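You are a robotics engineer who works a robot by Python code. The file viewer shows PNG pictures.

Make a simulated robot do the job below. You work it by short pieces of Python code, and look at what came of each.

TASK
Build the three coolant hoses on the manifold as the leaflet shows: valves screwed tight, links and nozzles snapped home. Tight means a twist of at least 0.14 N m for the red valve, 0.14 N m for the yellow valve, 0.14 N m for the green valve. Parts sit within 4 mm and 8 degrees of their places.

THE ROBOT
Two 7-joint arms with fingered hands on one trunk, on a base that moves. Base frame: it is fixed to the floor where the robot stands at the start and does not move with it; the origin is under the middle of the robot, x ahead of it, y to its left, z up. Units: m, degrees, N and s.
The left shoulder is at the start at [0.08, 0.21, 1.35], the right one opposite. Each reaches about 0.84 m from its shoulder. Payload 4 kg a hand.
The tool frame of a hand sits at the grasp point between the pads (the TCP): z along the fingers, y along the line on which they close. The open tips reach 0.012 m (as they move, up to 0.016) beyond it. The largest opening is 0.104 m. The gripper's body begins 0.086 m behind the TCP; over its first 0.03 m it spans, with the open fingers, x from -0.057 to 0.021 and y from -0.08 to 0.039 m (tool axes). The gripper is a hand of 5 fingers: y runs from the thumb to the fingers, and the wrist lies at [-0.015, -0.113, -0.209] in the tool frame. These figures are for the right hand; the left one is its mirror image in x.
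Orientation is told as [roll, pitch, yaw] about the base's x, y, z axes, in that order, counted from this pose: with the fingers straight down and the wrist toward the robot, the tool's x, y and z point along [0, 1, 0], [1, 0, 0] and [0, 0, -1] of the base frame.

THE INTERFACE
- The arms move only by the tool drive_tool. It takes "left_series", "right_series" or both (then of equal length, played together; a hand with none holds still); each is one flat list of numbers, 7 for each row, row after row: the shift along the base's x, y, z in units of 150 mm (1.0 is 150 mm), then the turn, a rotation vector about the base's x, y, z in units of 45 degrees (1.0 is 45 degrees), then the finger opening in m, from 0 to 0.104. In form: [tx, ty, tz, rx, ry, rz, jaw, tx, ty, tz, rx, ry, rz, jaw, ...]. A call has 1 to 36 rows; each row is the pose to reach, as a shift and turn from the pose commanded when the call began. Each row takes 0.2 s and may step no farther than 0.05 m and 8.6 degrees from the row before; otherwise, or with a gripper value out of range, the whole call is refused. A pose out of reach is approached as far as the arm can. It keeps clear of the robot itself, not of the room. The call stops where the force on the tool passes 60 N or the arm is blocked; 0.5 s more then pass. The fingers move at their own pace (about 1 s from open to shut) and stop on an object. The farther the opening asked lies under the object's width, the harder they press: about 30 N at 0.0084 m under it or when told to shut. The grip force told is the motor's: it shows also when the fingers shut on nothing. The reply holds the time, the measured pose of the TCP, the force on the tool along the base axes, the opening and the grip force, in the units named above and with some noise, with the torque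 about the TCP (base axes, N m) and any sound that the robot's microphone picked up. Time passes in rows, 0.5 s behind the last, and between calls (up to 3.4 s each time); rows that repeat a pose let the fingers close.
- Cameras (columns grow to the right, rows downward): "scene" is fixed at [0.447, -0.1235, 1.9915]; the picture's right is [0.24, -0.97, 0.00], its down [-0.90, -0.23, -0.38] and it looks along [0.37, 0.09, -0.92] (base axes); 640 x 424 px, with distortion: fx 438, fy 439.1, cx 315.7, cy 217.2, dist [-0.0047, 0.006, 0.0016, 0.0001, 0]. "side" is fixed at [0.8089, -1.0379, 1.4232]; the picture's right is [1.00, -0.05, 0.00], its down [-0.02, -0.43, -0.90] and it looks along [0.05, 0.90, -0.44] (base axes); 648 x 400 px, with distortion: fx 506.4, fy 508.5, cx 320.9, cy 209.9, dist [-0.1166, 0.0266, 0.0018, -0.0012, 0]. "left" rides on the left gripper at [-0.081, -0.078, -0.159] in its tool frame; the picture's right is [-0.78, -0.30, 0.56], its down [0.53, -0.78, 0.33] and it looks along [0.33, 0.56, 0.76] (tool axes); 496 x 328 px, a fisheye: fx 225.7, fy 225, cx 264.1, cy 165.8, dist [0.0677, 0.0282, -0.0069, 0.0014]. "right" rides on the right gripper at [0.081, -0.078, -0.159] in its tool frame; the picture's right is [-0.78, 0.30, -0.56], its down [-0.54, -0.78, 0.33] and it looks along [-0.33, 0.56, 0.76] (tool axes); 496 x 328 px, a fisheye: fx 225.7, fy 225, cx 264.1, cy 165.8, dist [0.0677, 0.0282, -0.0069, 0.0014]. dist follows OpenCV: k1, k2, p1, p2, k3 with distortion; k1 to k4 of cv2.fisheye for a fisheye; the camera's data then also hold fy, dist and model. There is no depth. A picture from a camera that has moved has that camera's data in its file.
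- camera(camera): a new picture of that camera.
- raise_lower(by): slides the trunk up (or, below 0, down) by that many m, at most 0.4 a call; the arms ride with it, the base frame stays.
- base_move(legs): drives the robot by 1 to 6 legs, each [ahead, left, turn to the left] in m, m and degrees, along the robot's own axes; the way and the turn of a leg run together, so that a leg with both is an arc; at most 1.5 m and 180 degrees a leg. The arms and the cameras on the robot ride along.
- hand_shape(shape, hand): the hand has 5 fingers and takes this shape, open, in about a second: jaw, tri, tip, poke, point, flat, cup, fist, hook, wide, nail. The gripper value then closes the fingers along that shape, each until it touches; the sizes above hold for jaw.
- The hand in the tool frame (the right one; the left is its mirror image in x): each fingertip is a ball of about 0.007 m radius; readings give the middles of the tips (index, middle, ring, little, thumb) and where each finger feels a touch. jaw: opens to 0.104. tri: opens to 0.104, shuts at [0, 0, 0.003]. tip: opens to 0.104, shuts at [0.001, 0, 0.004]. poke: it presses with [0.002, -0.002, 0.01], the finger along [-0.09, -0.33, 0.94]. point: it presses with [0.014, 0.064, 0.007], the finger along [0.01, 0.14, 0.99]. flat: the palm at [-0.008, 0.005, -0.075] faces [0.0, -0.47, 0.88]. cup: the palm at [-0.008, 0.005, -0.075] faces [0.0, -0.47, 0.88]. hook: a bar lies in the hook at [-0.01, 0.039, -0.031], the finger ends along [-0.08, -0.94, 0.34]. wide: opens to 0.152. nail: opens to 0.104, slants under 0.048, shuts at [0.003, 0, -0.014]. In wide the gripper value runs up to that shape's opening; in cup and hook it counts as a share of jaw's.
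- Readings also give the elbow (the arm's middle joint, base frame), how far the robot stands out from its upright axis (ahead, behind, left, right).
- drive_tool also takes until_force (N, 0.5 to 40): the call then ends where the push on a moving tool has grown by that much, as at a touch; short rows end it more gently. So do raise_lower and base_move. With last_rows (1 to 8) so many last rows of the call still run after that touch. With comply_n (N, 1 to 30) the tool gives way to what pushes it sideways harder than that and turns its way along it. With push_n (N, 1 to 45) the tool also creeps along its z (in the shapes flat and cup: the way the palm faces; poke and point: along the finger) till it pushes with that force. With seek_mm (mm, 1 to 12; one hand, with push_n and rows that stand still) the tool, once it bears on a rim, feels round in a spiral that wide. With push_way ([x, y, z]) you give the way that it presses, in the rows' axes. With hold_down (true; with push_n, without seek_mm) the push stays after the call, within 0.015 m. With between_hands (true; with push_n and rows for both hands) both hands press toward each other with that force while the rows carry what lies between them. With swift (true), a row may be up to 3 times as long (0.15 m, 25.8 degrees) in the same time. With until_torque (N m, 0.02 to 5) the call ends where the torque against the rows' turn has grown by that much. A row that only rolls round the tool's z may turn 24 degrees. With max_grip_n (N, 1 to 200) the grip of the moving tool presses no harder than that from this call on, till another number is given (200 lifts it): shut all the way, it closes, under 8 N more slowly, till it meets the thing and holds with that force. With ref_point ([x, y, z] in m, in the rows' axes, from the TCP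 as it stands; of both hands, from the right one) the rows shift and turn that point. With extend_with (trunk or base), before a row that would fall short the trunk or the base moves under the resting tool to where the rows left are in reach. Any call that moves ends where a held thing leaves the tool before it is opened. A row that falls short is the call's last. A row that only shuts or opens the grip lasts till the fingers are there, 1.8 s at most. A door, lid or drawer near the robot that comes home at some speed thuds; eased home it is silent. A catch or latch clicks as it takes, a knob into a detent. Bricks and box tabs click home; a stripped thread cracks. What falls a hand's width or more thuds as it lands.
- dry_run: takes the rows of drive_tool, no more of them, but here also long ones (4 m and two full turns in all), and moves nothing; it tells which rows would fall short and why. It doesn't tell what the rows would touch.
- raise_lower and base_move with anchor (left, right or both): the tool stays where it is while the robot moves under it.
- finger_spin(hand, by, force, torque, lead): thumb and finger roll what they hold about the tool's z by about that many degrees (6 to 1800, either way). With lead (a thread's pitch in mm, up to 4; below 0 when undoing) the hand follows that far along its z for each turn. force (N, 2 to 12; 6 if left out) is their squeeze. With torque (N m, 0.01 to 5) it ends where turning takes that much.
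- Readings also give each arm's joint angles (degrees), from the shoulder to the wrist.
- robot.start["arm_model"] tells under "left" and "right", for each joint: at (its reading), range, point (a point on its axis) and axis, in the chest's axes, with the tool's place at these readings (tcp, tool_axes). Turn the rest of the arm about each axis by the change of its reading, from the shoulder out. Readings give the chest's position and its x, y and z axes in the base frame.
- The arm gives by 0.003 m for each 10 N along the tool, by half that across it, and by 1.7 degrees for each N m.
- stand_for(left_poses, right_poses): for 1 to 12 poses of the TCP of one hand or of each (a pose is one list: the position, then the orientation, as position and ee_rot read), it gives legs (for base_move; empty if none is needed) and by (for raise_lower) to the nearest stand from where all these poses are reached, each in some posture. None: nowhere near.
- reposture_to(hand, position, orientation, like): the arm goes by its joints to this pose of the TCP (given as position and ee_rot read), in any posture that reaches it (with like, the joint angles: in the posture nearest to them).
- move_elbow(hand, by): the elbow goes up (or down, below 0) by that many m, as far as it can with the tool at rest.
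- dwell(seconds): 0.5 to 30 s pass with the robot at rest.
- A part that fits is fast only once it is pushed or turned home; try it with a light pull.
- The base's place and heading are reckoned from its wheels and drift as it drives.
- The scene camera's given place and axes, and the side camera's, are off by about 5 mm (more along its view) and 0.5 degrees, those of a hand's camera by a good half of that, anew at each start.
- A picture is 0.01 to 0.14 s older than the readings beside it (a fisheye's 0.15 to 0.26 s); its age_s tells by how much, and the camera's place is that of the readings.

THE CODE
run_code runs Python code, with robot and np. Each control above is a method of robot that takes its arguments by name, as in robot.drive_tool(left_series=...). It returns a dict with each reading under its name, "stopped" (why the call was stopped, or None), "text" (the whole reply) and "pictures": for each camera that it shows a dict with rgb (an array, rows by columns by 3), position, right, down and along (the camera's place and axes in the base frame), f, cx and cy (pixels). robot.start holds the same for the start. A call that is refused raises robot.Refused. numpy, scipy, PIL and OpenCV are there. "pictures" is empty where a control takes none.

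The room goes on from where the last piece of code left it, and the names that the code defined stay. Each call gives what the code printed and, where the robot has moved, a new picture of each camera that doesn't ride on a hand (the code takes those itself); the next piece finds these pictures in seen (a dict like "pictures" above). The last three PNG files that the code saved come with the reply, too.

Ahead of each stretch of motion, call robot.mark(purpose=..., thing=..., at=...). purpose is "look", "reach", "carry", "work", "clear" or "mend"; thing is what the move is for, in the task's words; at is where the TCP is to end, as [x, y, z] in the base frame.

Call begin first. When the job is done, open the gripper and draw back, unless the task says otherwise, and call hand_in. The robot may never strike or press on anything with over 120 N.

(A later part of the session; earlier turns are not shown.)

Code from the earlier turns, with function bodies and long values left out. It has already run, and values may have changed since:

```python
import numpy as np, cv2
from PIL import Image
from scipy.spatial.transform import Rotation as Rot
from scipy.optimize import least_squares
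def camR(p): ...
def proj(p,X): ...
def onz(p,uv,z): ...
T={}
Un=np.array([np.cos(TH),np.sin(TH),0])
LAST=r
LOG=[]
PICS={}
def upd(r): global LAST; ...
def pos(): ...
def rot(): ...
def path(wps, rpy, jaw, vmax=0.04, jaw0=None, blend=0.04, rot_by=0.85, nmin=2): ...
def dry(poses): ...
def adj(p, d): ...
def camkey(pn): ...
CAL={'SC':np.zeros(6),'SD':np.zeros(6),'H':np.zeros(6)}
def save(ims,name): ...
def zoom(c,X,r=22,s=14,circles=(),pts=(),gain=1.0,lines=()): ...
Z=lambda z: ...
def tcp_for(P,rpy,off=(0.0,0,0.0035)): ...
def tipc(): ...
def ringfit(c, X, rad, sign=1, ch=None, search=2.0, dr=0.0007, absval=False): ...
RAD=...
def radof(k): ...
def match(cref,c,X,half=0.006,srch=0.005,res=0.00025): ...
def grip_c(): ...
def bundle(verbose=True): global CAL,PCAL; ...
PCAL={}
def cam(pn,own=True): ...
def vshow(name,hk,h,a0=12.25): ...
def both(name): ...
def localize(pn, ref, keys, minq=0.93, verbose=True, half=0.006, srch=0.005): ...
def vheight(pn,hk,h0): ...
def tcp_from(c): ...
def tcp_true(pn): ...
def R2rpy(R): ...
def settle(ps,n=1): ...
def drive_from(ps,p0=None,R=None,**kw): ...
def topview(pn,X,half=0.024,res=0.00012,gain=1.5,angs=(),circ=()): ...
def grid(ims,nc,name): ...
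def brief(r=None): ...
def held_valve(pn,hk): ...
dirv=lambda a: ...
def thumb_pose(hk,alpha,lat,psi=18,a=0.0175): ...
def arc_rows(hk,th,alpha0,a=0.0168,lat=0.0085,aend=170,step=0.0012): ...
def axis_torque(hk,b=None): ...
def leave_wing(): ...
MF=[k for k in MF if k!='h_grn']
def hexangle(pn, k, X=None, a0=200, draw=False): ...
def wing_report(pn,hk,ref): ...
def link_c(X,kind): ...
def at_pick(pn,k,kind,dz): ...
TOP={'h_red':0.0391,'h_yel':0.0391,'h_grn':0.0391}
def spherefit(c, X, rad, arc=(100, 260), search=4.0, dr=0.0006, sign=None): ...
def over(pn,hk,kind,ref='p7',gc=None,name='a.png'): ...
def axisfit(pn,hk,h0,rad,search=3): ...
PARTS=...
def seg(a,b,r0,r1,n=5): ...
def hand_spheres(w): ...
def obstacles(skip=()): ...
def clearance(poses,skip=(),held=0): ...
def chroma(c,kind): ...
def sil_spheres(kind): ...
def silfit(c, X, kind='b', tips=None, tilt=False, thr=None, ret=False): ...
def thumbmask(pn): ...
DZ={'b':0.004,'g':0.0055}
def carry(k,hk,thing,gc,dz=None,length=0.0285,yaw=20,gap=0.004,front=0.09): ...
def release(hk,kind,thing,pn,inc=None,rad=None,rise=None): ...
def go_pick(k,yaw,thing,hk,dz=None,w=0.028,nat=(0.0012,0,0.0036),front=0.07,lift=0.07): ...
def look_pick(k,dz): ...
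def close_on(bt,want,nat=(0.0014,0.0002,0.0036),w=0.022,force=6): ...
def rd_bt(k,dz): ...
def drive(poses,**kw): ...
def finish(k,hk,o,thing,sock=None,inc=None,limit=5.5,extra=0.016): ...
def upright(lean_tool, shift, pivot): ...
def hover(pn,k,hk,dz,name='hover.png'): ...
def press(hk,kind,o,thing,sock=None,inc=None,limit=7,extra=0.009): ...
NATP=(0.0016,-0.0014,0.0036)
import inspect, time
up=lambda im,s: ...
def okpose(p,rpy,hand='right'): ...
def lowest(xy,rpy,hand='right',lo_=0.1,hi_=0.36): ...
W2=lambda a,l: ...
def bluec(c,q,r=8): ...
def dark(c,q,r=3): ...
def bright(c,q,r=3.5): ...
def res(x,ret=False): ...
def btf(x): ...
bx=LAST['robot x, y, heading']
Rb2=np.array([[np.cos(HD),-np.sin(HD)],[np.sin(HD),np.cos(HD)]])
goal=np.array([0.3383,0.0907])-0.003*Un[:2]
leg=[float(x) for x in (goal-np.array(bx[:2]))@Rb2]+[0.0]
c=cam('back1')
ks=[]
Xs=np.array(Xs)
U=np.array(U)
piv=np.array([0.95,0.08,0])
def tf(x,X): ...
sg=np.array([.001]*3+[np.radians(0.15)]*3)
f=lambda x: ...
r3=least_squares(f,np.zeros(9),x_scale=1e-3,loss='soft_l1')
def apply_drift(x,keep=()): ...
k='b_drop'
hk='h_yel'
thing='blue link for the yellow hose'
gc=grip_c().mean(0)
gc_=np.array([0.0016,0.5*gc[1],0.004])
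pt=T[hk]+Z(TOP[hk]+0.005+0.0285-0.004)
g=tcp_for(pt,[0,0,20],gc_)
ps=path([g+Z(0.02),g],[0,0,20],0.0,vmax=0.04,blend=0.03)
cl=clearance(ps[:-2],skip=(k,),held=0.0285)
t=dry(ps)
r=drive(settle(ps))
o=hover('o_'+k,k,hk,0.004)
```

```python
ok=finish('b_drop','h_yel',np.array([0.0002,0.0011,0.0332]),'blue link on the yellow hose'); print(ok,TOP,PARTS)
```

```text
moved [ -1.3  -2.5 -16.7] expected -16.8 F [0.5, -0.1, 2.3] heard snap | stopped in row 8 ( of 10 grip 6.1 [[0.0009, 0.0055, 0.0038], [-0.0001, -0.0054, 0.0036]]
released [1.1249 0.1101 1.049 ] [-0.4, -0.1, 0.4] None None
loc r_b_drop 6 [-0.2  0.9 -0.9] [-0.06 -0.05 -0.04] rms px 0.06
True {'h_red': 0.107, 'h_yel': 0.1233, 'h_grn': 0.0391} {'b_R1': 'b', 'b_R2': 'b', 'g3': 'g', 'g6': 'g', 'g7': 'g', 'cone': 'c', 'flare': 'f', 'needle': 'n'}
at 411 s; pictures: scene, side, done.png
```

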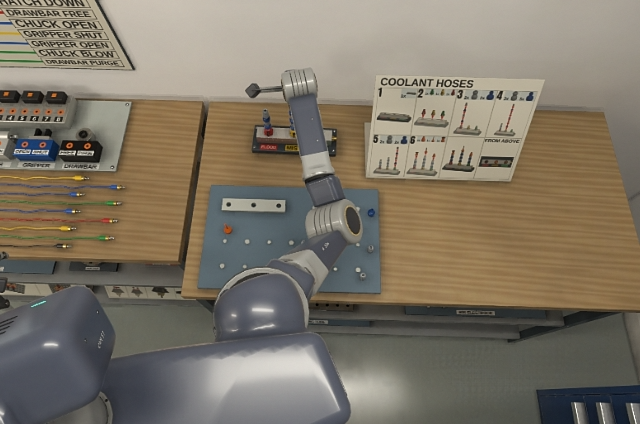

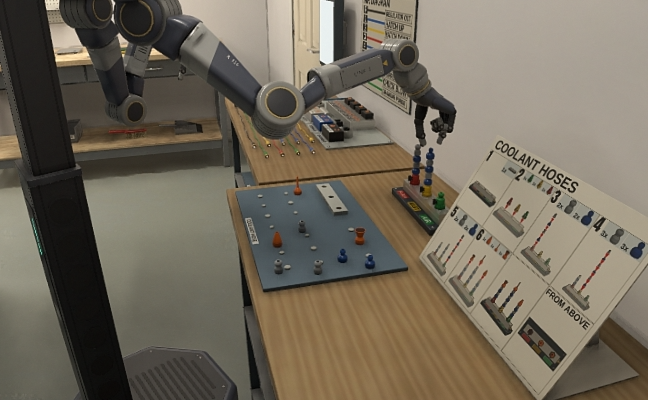

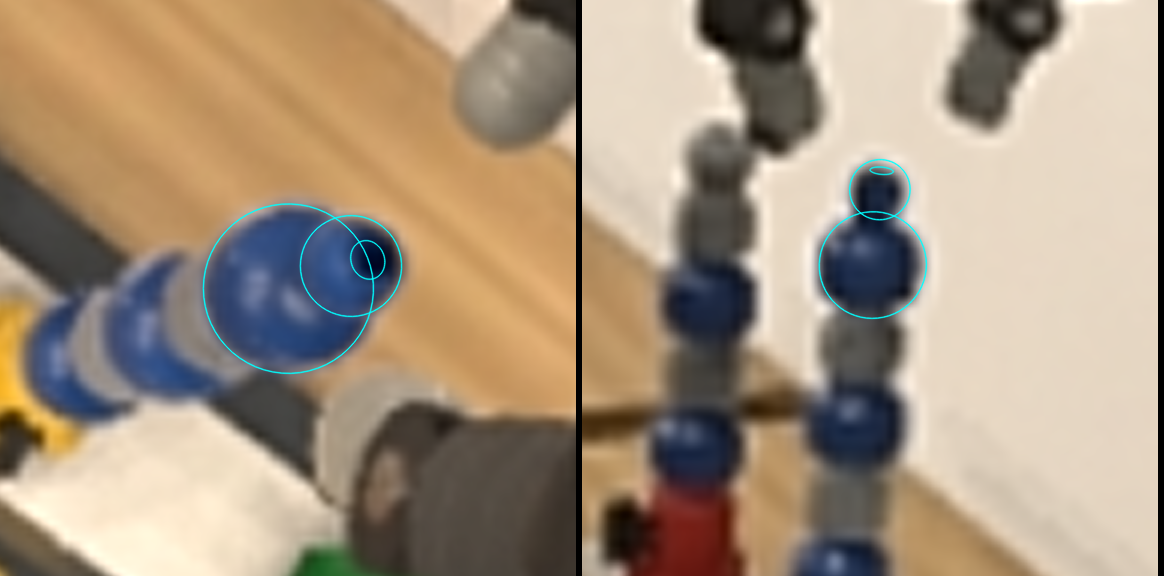

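```python
DISCS=[k for k in T if k[0] in 'def' and len(k)==2]
def loc_discs(pn,verbose=True):
    PCAL[pn]=np.zeros(6); c=cam(pn); Xs=[];U=[];ks=[]
    for k in DISCS:
        q=proj(c,T[k])[0]; d=T[k]-c['position']
        if not(14<q[0]<470 and 14<q[1]<314) or np.linalg.norm(d)>0.42 or d@c['along']<0: continue
        u,s=ringfit(c,T[k],RAD[k] if k in RAD else 0.0055,-1,search=4)
        if s>5.0: Xs.append(T[k]);U.append(u);ks.append((k,round(float(s),1)))
    if len(Xs)<4: print('few discs',ks); return False
    sg=np.array([.0012]*3+[np.radians(0.15)]*3)
    f=lambda x:np.r_[((proj(adj(PICS[pn][0],CAL['H']+x),Xs)-U)/0.25).ravel(),x/sg]
    rr=least_squares(f,np.zeros(6),x_scale=1e-3,loss='soft_l1'); PCAL[pn]=rr.x
    if verbose: print('discs',ks,np.round(rr.x[:3]*1000,1),np.round(np.degrees(rr.x[3:]),2),'rms px',round(0.25*np.sqrt(np.mean(rr.fun[:-6]**2)),2))
    return True
print(RAD)
# how would this have judged the earlier picks?
for k in ('b_L1','b_L2','b_mid','b_front','g4','g5'):
    pn='k_'+k; loc_discs(pn); b,Rb=tcp_true(pn); dz=DZ[k[0]]
    print(k,'true tcp z',round(b[2],4),'read',PICS[pn][1]['pos'][2],'ball in tool',np.round((T[k]+Z(-dz)-b)@Rb,4))
print([(l['time'],l['right_position']) for l in LOG if 371<l['time']<375])
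```

```text
{'d1': 0.0064, 'd2': 0.0048, 'd3': 0.0064, 'd4': 0.0048, 'd5': 0.0064, 'd6': 0.0048, 'd7': 0.0064, 'e1': 0.0048, 'e2': 0.0062, 'e3': 0.0048, 'e4': 0.0062, 'e5': 0.0048, 'e6': 0.0062, 'e7': 0.0048, 'f5': 0.0062, 'f7': 0.0062}
few discs [('d1', 5.4), ('d2', 6.1), ('d3', 5.8)]
b_L1 true tcp z 0.8964 read 0.897 ball in tool [-0.0007  0.0027  0.0035]
discs [('d1', 5.3), ('d2', 6.3), ('d3', 6.2), ('d4', 5.7), ('e1', 5.0)] [ 0.8 -0.5 -0.8] [ 0.01  0.17 -0.11] rms px 0.12
b_L2 true tcp z 0.8963 read 0.8953 ball in tool [0.0017 0.0002 0.0034]
discs [('d1', 6.6), ('d2', 6.7), ('d3', 6.4), ('d4', 5.2), ('d6', 6.3), ('e2', 6.1), ('e3', 6.1), ('e6', 5.7), ('e1', 6.0), ('e7', 5.6)] [0.5 1.  0.1] [-0.02 -0.04 -0.08] rms px 0.18
b_mid true tcp z 0.8968 read 0.8966 ball in tool [ 0.0035 -0.0008  0.004 ]
discs [('d1', 5.0), ('d2', 5.8), ('d3', 5.4), ('d4', 5.8), ('d7', 5.9), ('e4', 5.3)] [ 0.9 -1.1  1.1] [ 0.06  0.06 -0.1 ] rms px 0.08
b_front true tcp z 0.8978 read 0.8973 ball in tool [ 0.001  -0.0012  0.0049]
discs [('d3', 7.3), ('e2', 7.3), ('e3', 6.8), ('e5', 6.2), ('e4', 6.5)] [ 1.2 -0.7  1. ] [ 0.01  0.15 -0.1 ] rms px 0.21
g4 true tcp z 0.8937 read 0.8935 ball in tool [ 0.0026 -0.0003  0.0019]
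few discs [('e3', 7.3), ('f5', 5.3), ('e4', 7.0)]
g5 true tcp z 0.8972 read 0.8987 ball in tool [ 0.0025 -0.0011  0.0055]
[(371.9, [0.7137, -0.059, 0.8973]), (373.6, [0.7157, -0.0585, 0.898]), (374.6, [0.716, -0.0588, 0.9106])]
at 411 s; pictures: none, as the robot has not moved
```

```python
src=inspect.getsource(loc_discs).replace('s>5.0','s>4.3'); exec(src)
def look_pick(k,dz):
    kind=PARTS[k]
    pn='k_'+k; both(pn); ok=loc_discs(pn); c=cam(pn); b,Rb=tcp_true(pn)
    X=T[k]+Z(0 if ok else 0.5*(b[2]-pos()[2]))
    if kind=='g': u,s=ringfit(c,X,0.003,1,search=5); X=onz(c,u,X[2])[0]
    else: X,ex,s=silfit(c,X,kind,thumbmask(pn))
    bt=(X+Z(-dz)-b)@Rb
    print('fit',round(float(s),1),'shift',np.round((X-T[k])*1000,1),'grip point in tool',bt,'by map',(T[k]+Z(-dz)-b)@Rb,'by readings',(T[k]+Z(-dz)-pos())@rot())
    cs=link_c(X,kind)[:3] if kind in 'bg' else [(X+Z(z),-rd) for z,rd in sil_spheres(kind)[:1]+sil_spheres(kind)[-1:]]+[(X,radof(k)[0])]
    save([zoom(c,X+Z(-0.01),r=36,s=8,circles=cs+tipc(),gain=1.8),zoom(cam('SD'+pn),X+Z(-0.005),r=18,s=16,circles=cs+tipc(),gain=1.5)],'pick.png')
    return bt
bt=go_pick('g3',35,'grey link for the yellow hose','h_yel',w=0.03,nat=NATP); print(LAST['right_joint angles'])
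```

```text
rows 13 clearance (0.0143, 'h_yel', 0)
landed [ 1.   1.8 -0.3] [0.2, 0.0, 35.3] [0.0, -0.6, 0.3] None None [0.4593, 0.044, 1.0663]
discs [('d1', 6.9), ('d2', 7.1), ('d3', 6.5), ('d4', 5.8), ('e2', 6.5), ('e3', 6.8), ('e6', 6.2), ('e1', 6.4), ('e4', 6.0), ('d5', 5.2), ('e7', 5.6)] [-0.2  0.9 -1.6] [-0.04 -0.15 -0.06] rms px 0.23
fit 4.7 shift [0.6 0.7 0. ] grip point in tool [ 0.0017 -0.0004  0.0045] by map [ 0.0015 -0.0012  0.0045] by readings [ 0.0007 -0.0032  0.0033]
[87.0, -15.8, -27.8, 108.0, 25.1, -75.4, -62.0]
at 415 s; pictures: scene, side, pick.png
```

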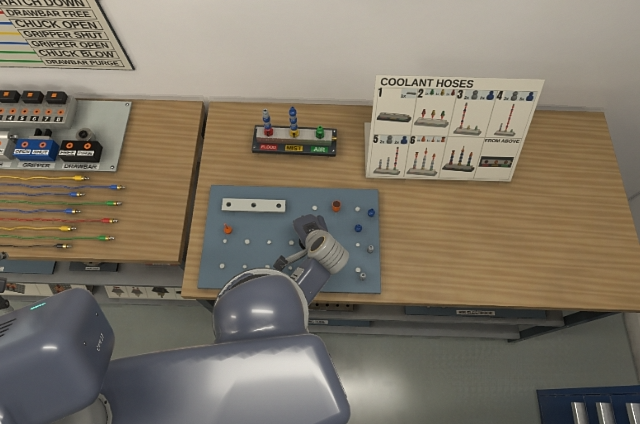

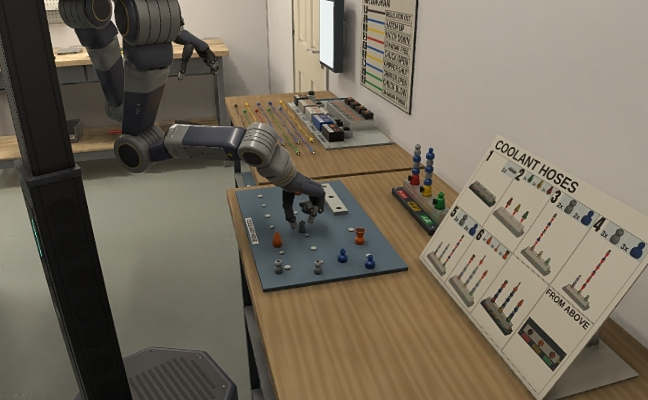

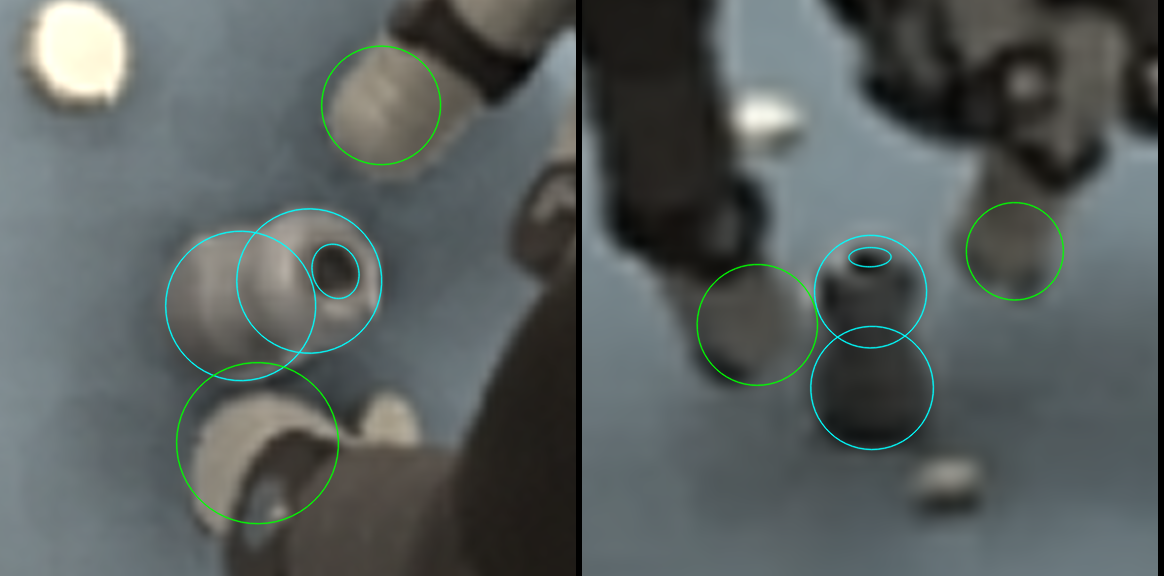

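```python
NAT2=(0.0016,-0.001,0.0032)
gc=close_on(np.array([0.0016,-0.0006,0.0044]),0.016,nat=NAT2,w=0.026,force=7); print(gc,pos())
assert 0.0028<gc[2]<0.0048
GRIP=8
o=carry('g3','h_yel','grey link for the yellow hose',gc,gap=0.005); print(o,LAST['right_joint angles'])
```

```text
grip 7.3 0.0128 [[0.0008, 0.0069, 0.0037], [0.001, -0.0079, 0.0027]] None t 416.3
[ 0.0009 -0.0005  0.0032] [ 0.8139 -0.0007  0.8945]
rows 14 clearance (0.0148, 'h_yel', 10) (0.0702, 'h_red', 1)
landed [ 3.7 -1.1  1. ] [-0.1, 0.1, 19.9] [0.1, 0.1, -1.2] None None grip 7.7 [[0.0014, 0.0072, 0.0038], [0.0005, -0.0083, 0.0032]]
loc o_g3 7 [ 0.1  1.1 -0.7] [-0.11 -0.01 -0.04] rms px 0.09
ring 5.1
top - lower top: picture [ 1.4 -2.7 35. ] hand pose+touch [ 1.9 -2.5 35. ] readings [ 3.8 -2.3 35. ]
[ 0.0016 -0.0026  0.035 ] [43.7, 57.4, -35.9, 57.1, 28.2, -69.3, 4.2]
at 420 s; pictures: scene, side, hover.png
```

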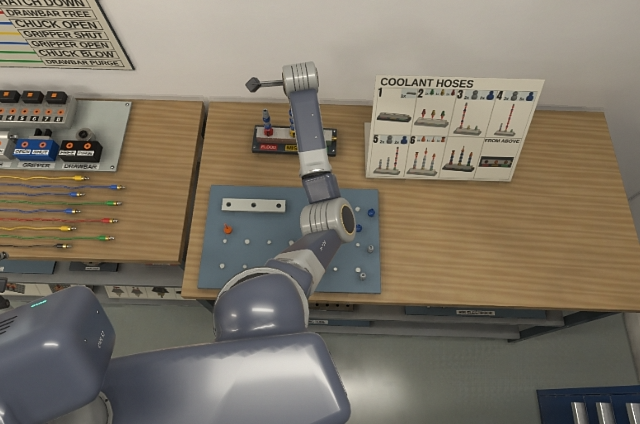

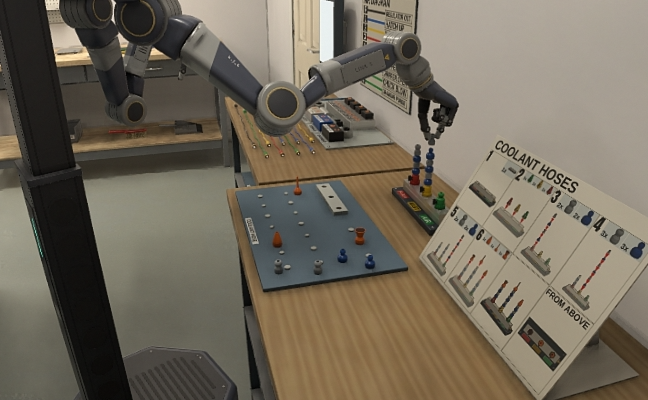

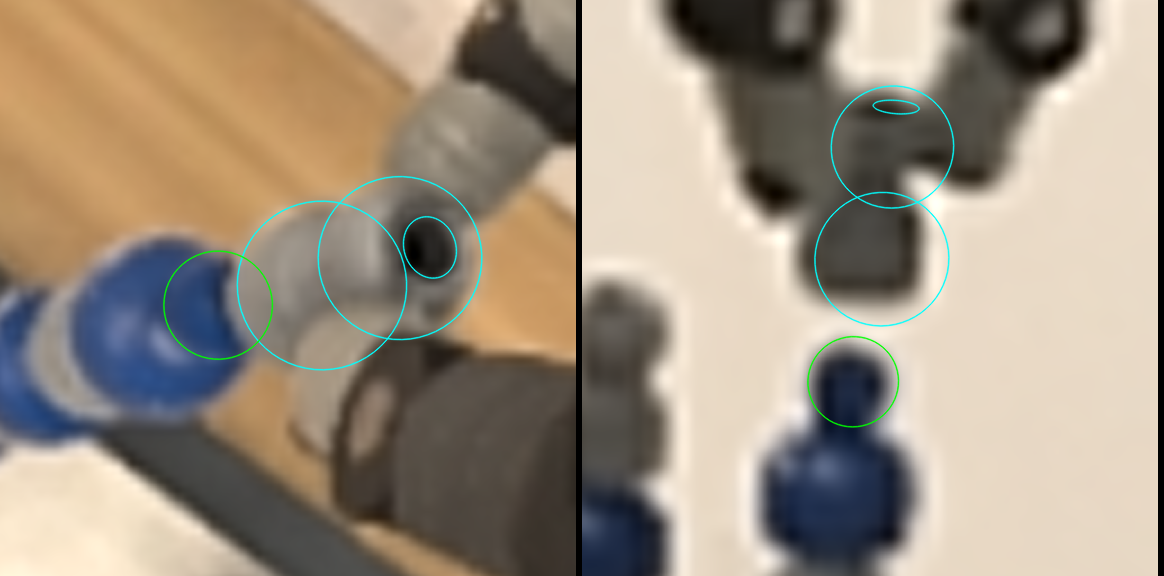

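```python
ok=finish('g3','h_yel',np.array([0.0014,-0.0025,0.035]),'grey link on the yellow hose',sock=np.array([-0.0002,-0.0024])); print(ok,TOP,PARTS)
```

```text
moved [ -2.8   1.9 -18.9] expected -17.5 F [0.9, -1.5, 2.7] heard snap | stopped in row 10  of 12 grip 7.7 [[0.0004, 0.0069, 0.004], [0.0003, -0.0074, 0.0028]]
released [1.125  0.1143 1.0661] [0.7, -0.1, 0.3] None None
loc r_g3 7 [ 0.   0.8 -0.8] [-0.08 -0.02 -0.02] rms px 0.11
axis fit (array([0.    , 0.0001, 0.1413]), np.float64(5.4)) expected 0.1408
True {'h_red': 0.107, 'h_yel': 0.1408, 'h_grn': 0.0391} {'b_R1': 'b', 'b_R2': 'b', 'g6': 'g', 'g7': 'g', 'cone': 'c', 'flare': 'f', 'needle': 'n'}
at 425 s; pictures: scene, side, done.png
```

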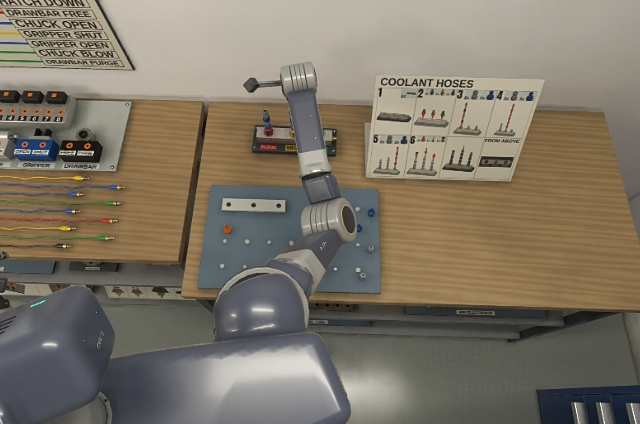

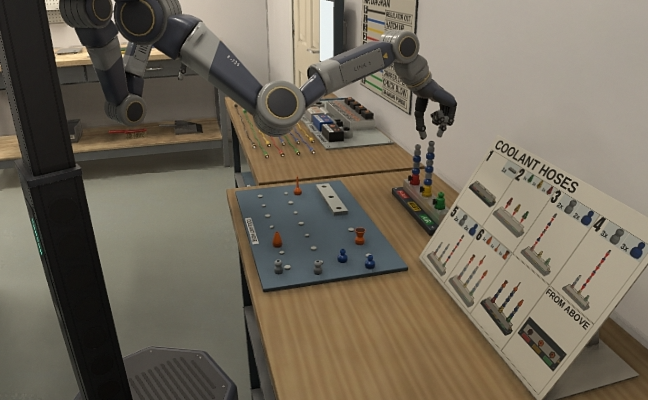

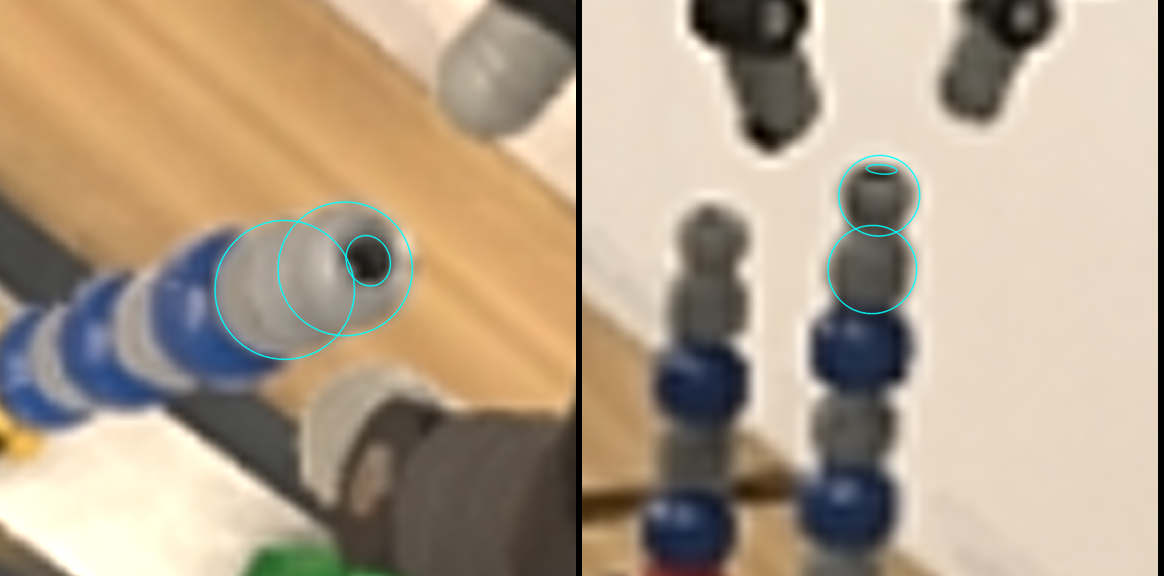

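```python
bt=go_pick('b_R1',20,'blue link for the green hose','h_yel',w=0.026,nat=NAT2); print(LAST['right_joint angles'])
```

```text
rows 13 clearance (0.014, 'h_yel', 0)
landed [ 1.1 -3.6  0.4] [0.1, -0.2, 19.9] [-0.2, -0.6, 0.3] None None [0.5357, -0.0471, 1.0518]
discs [('d6', 6.5), ('e5', 7.1), ('e6', 6.6), ('f5', 6.3), ('e4', 7.3), ('d5', 7.2), ('e7', 5.7), ('f7', 4.7)] [-0.5  0.8 -1.2] [-0.08 -0.02 -0.01] rms px 0.26
fit 4.3 shift [1.1 0.2 0. ] grip point in tool [0.0042 0.0011 0.0016] by map [0.0044 0.     0.0016] by readings [ 0.0053 -0.0008  0.0036]
[89.2, 6.9, -23.2, 90.6, 31.3, -72.6, -51.6]
at 428 s; pictures: scene, side, pick.png
```

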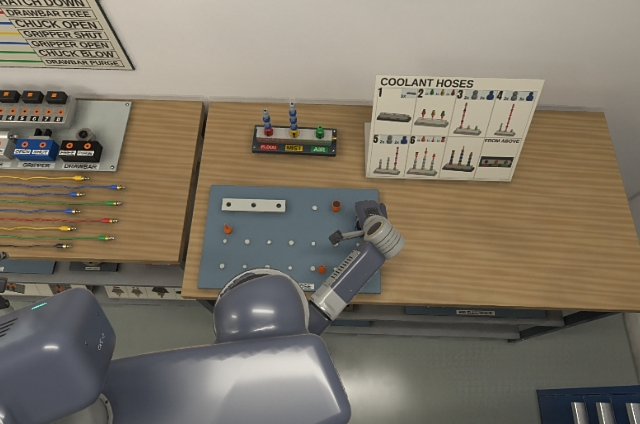

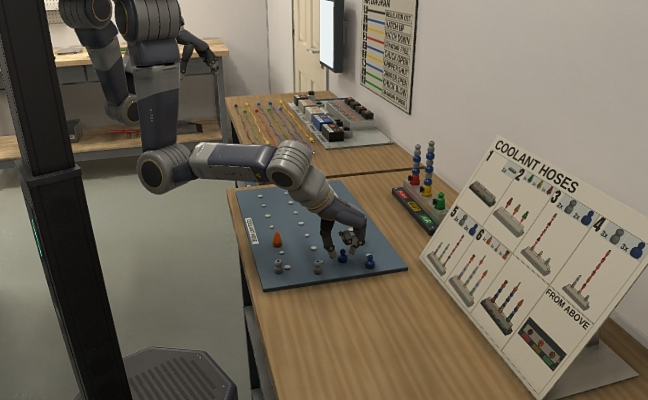

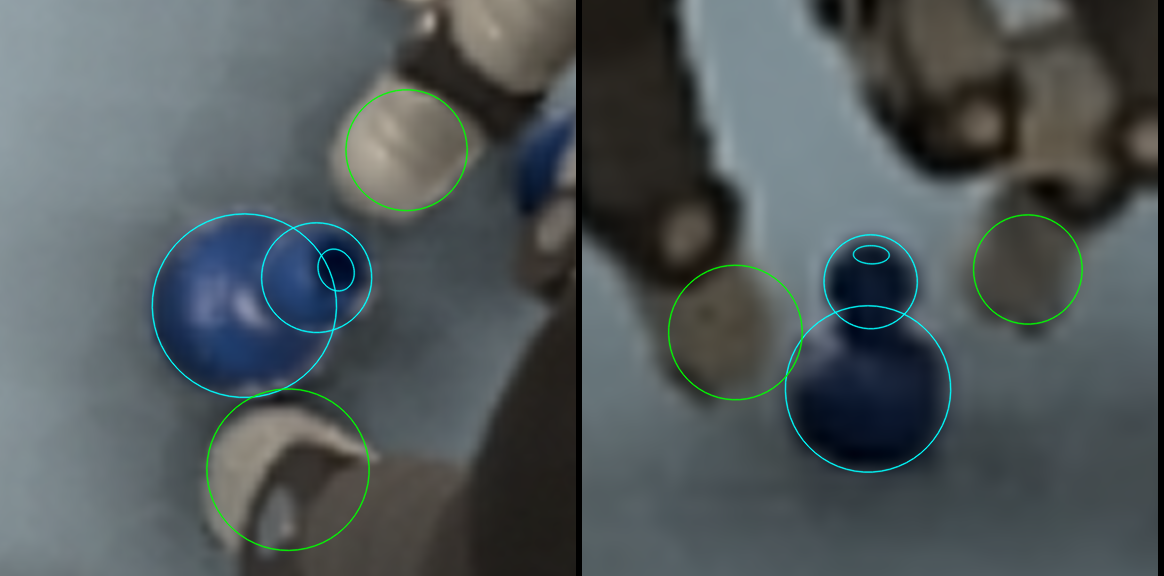

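```python
gc=close_on(np.array([0.0043,0.0008,0.0019]),0.012,nat=NAT2,w=0.022,force=6); print(gc,pos())
assert 0.0028<gc[2]<0.0047
GRIP=6
o=carry('b_R1','h_grn','blue link for the green hose',gc,gap=0.005); print(o,LAST['right_joint angles'])
```

```text
grip 6.0 0.0106 [[0.0006, 0.0061, 0.0038], [0.0016, -0.0056, 0.0031]] None t 429.4
[0.0011 0.0003 0.0034] [ 0.8963 -0.1324  0.896 ]
rows 13 clearance (0.015, 'h_grn', 9) (0.0492, 'h_yel', 1)
landed [ 0.7 -0.7  0.8] [0.0, 0.2, 20.0] [-0.5, 0.3, -0.1] None None grip 6.6 [[0.0009, 0.0056, 0.0049], [0.0016, -0.0061, 0.003]]
loc o_b_R1 6 [ 1.8  0.5 -0.1] [-0.01  0.03 -0.05] rms px 0.16
top - lower top: picture [-0.3 -1.6 34.4] hand pose+touch [-0.3 -1.6 34.4] readings [ 0.7 -1.7 34.3]
[-0.0003 -0.0016  0.0344] [47.2, 51.1, -28.4, 47.7, 28.6, -58.5, -11.3]
at 432 s; pictures: scene, side, hover.png
```

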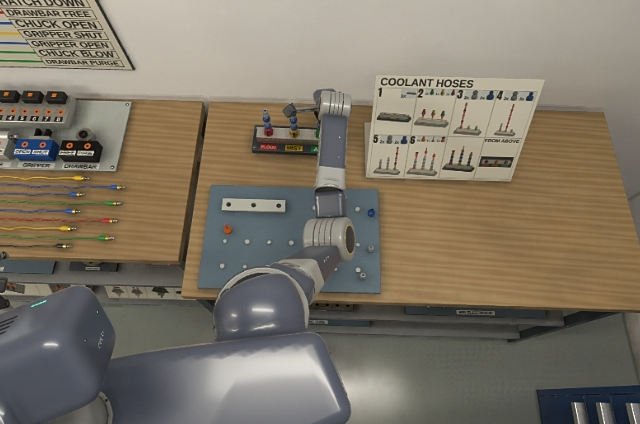

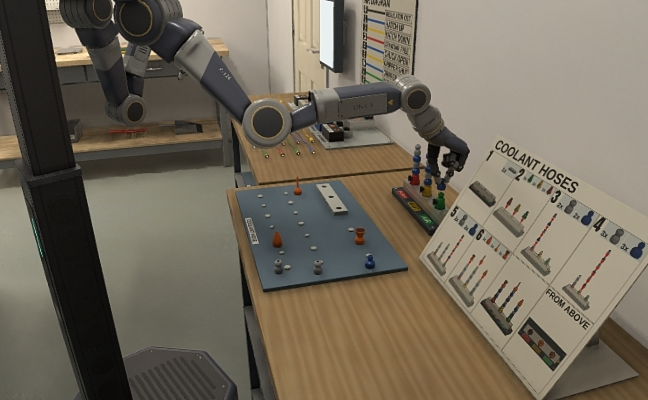

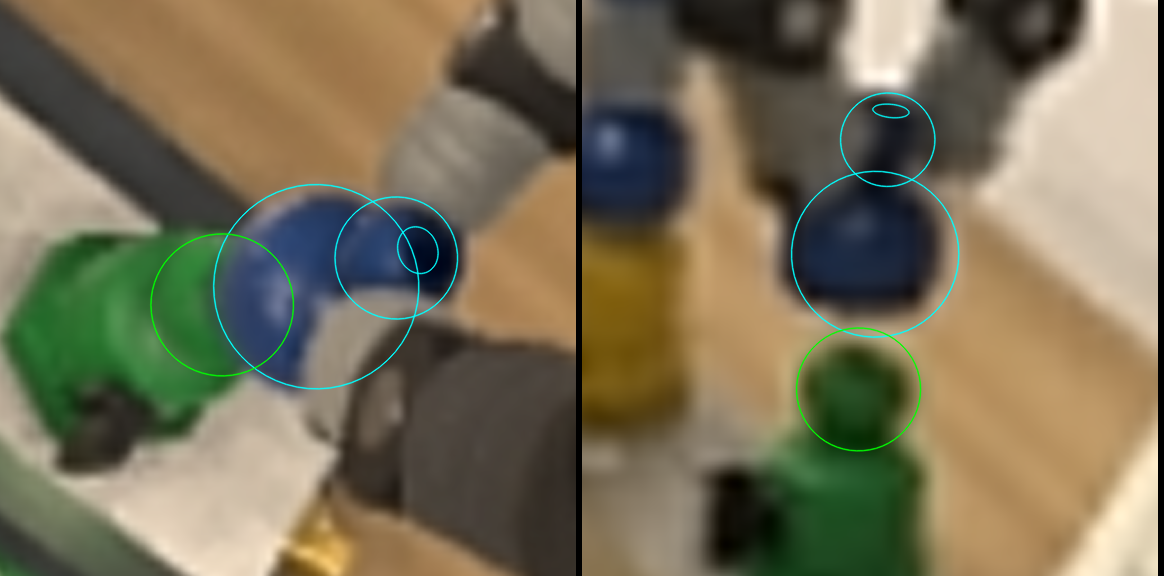

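```python
ok=finish('b_R1','h_grn',np.array([-0.0002,-0.0021,0.0346]),'blue link on the green valve',sock=np.array([-0.0012,-0.0027])); print(ok,TOP,PARTS)
```

```text
moved [  0.5   2.8 -17.3] expected -18.2 F [1.5, -0.4, 2.9] heard snap | stopped in row 11  of 12 grip 6.4 [[0.001, 0.0049, 0.004], [-0.0008, -0.0046, 0.0026]]
released [1.1411 0.0391 0.9774] [0.5, 0.8, 0.7] None None
loc r_b_R1 6 [-0.   1.1 -0. ] [-0.01 -0.02 -0.09] rms px 0.13
True {'h_red': 0.107, 'h_yel': 0.1408, 'h_grn': 0.05550000000000001} {'b_R2': 'b', 'g6': 'g', 'g7': 'g', 'cone': 'c', 'flare': 'f', 'needle': 'n'}
at 437 s; pictures: scene, side, done.png
```

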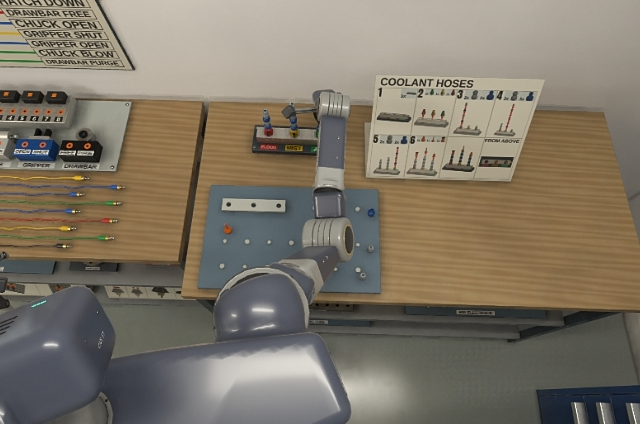

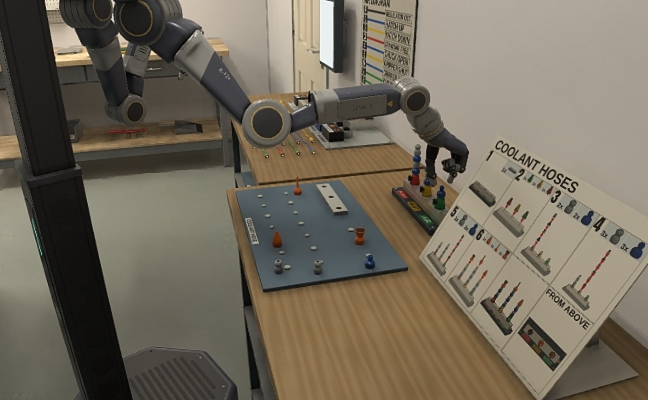

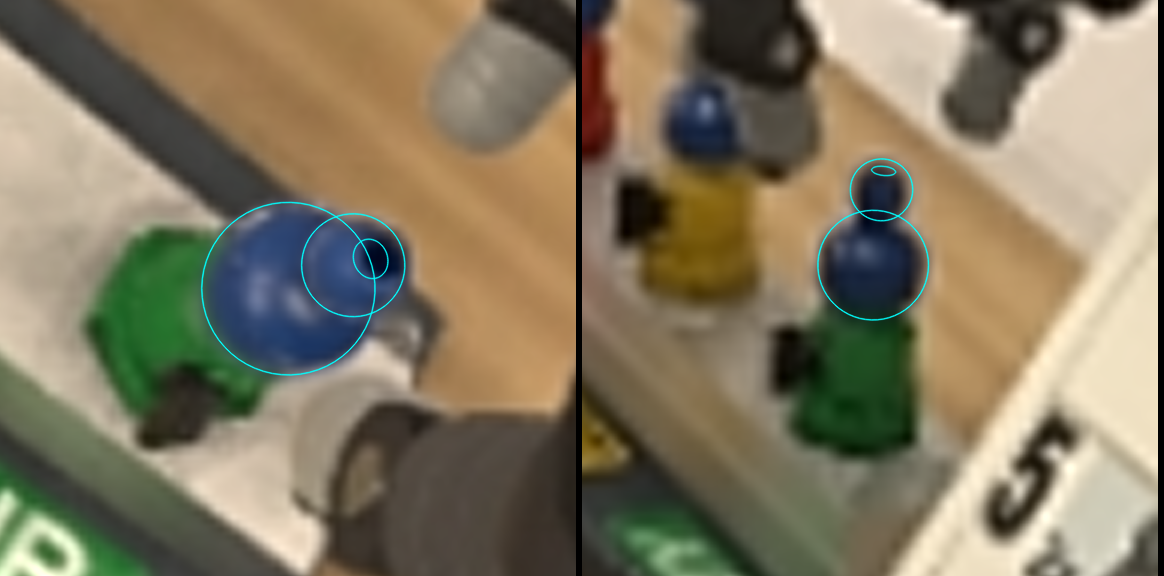

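```python
bt=go_pick('g7',20,'grey link for the green hose','h_grn',w=0.03,nat=NAT2); print(LAST['right_joint angles'])
```

```text
rows 14 clearance (0.0116, 'h_grn', 0)
landed [-0.5 -0.4 -0.2] [0.1, 0.1, 20.2] [0.4, 0.5, 0.3] None None [0.5251, -0.0308, 1.0499]
discs [('d4', 7.5), ('d6', 6.8), ('d7', 5.7), ('e3', 6.9), ('e5', 7.0), ('e6', 6.5), ('f5', 5.7), ('e4', 6.7), ('d5', 7.1), ('e7', 6.0), ('f7', 5.5)] [-0.   1.2 -1. ] [ 0.01 -0.05 -0.13] rms px 0.2
fit 4.4 shift [0.8 0.7 0. ] grip point in tool [0.0032 0.0016 0.0035] by map [0.0028 0.0006 0.0035] by readings [ 0.0018 -0.0004  0.003 ]
[92.9, 3.6, -12.8, 93.3, 33.9, -80.1, -64.3]
at 440 s; pictures: scene, side, pick.png
```

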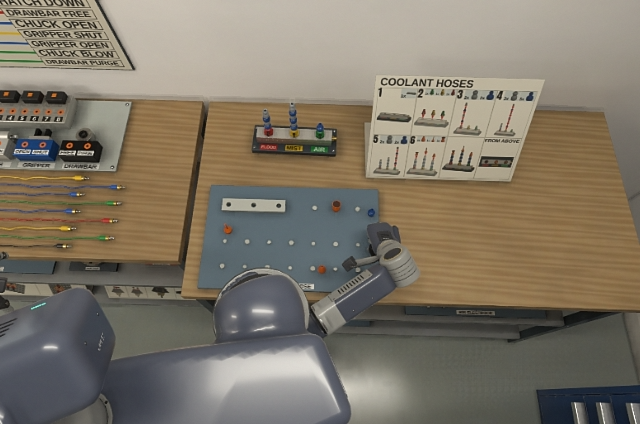

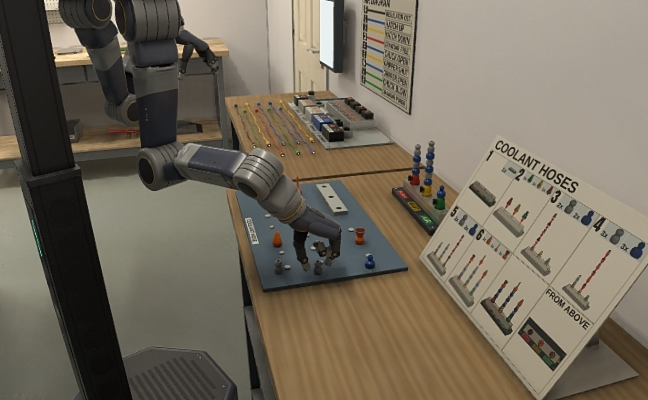

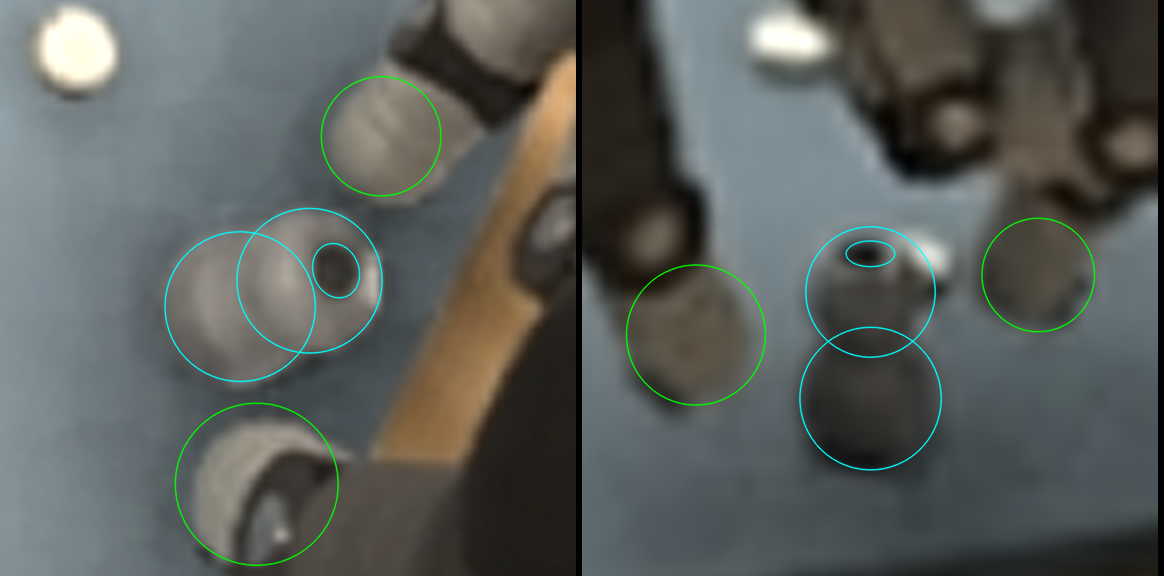

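```python
gc=close_on(np.array([0.0031,0.0013,0.0034]),0.016,nat=(0.0016,-0.001,0.0035),w=0.026,force=7); print(gc,pos())
assert 0.0026<gc[2]<0.0049
GRIP=8
o=carry('g7','h_grn','grey link for the green hose',gc,gap=0.005); print(o,LAST['right_joint angles'])
```

```text
grip 7.3 0.013 [[0.0006, 0.0077, 0.0038], [0.0006, -0.0073, 0.0028]] None t 442.1
[0.0006 0.0002 0.0033] [ 0.8454 -0.1773  0.8956]
rows 15 clearance (0.0146, 'h_grn', 11) (0.0554, 'h_yel', 1)
landed [ 1.   1.3 -0.6] [-0.1, -0.2, 19.7] [-0.2, 0.5, 0.1] None None grip 8.4 [[0.0002, 0.0078, 0.0043], [0.0012, -0.0075, 0.0036]]
loc o_g7 6 [ 0.1  3.1 -1.7] [-0.04 -0.05 -0.06] rms px 0.08
ring 4.6
top - lower top: picture [-0.7 -1.  32.7] hand pose+touch [-0.8 -0.3 32.7] readings [ 1.6 -0.1 32.9]
[-0.0008 -0.0007  0.0327] [44.8, 50.4, -21.8, 49.8, 24.4, -61.3, -12.5]
at 446 s; pictures: scene, side, hover.png
```

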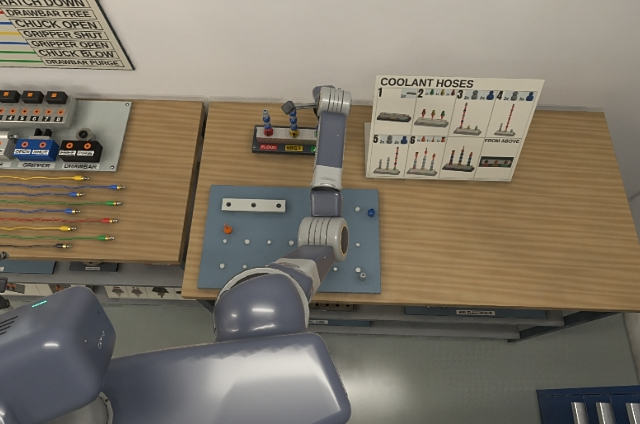

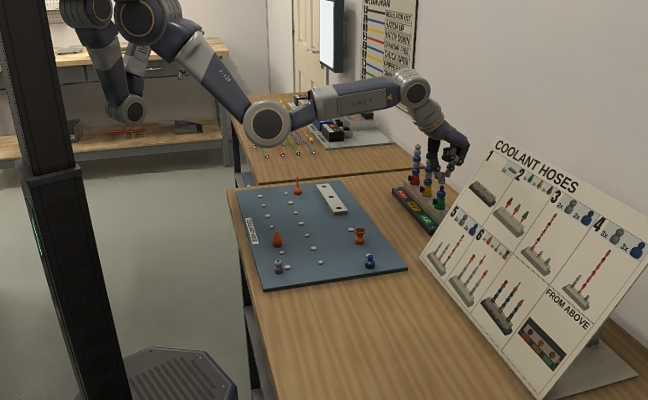

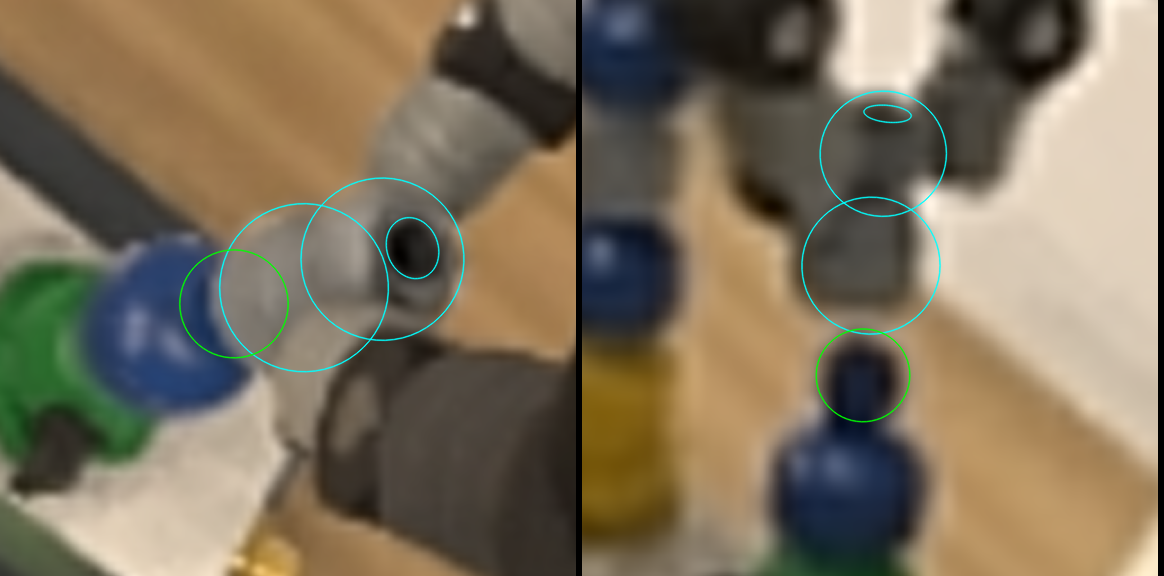

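```python
ok=finish('g7','h_grn',np.array([-0.0009,-0.0007,0.0329]),'grey link on the green hose',sock=np.array([-0.0025,-0.0007])); print(ok,TOP,PARTS)
```

```text
moved [  0.4   2.1 -16.4] expected -15.4 F [1.2, -0.9, 2.1] heard snap | stopped in row 9 ( of 11 grip 8.0 [[0.0006, 0.0073, 0.0037], [-0.0004, -0.0064, 0.0033]]
released [1.1407 0.0401 0.998 ] [0.0, -0.3, -0.5] None None
loc r_g7 5 [-0.1  1.9 -0.4] [-0.05 -0.02 -0.06] rms px 0.04
axis fit (array([-0.0003, -0.0007,  0.0756]), np.float64(4.9)) expected 0.07300000000000001
True {'h_red': 0.107, 'h_yel': 0.1408, 'h_grn': 0.07300000000000001} {'b_R2': 'b', 'g6': 'g', 'cone': 'c', 'flare': 'f', 'needle': 'n'}
at 450 s; pictures: scene, side, done.png
```

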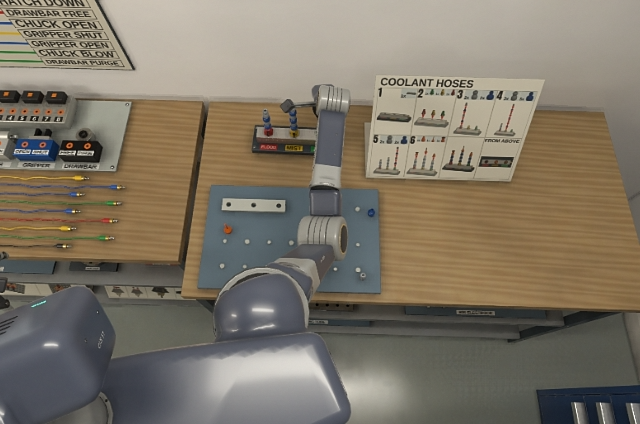

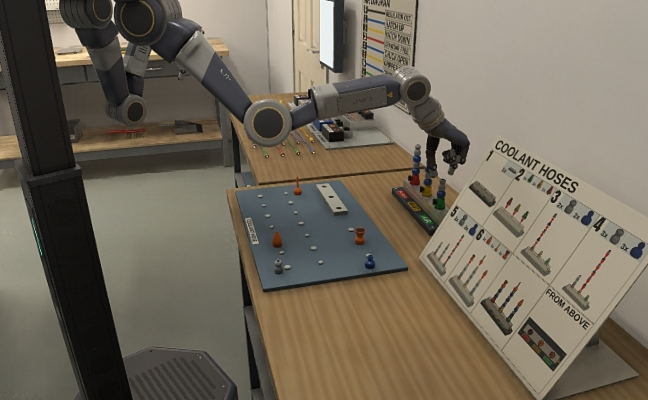

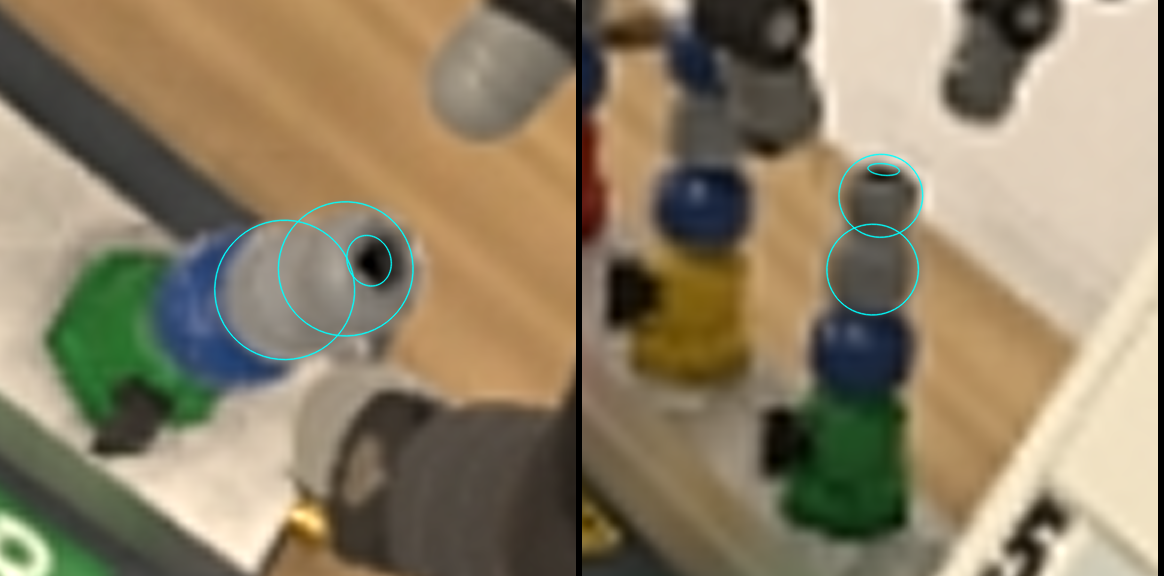

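```python
bt=go_pick('b_R2',20,'blue link for the green hose','h_grn',w=0.026,nat=NAT2); print(LAST['right_joint angles'])
```

```text
rows 11 clearance (0.0144, 'h_grn', 0)
landed [ 0.8 -0.5  1.3] [-0.1, 0.0, 20.2] [0.1, 0.5, -0.1] None None [0.5812, -0.0819, 1.0586]
discs [('d6', 5.5), ('e5', 7.7), ('e6', 7.2), ('f5', 6.8), ('e7', 6.6), ('f7', 6.0)] [ 0.7  1.3 -0.8] [-0.11  0.   -0.14] rms px 0.21
fit 4.4 shift [1.1 0.6 0. ] grip point in tool [0.0023 0.0016 0.0026] by map [0.0022 0.0003 0.0026] by readings [ 0.0024 -0.0015  0.0044]
[77.5, 17.5, -13.8, 78.3, 32.2, -70.4, -50.9]
at 453 s; pictures: scene, side, pick.png
```

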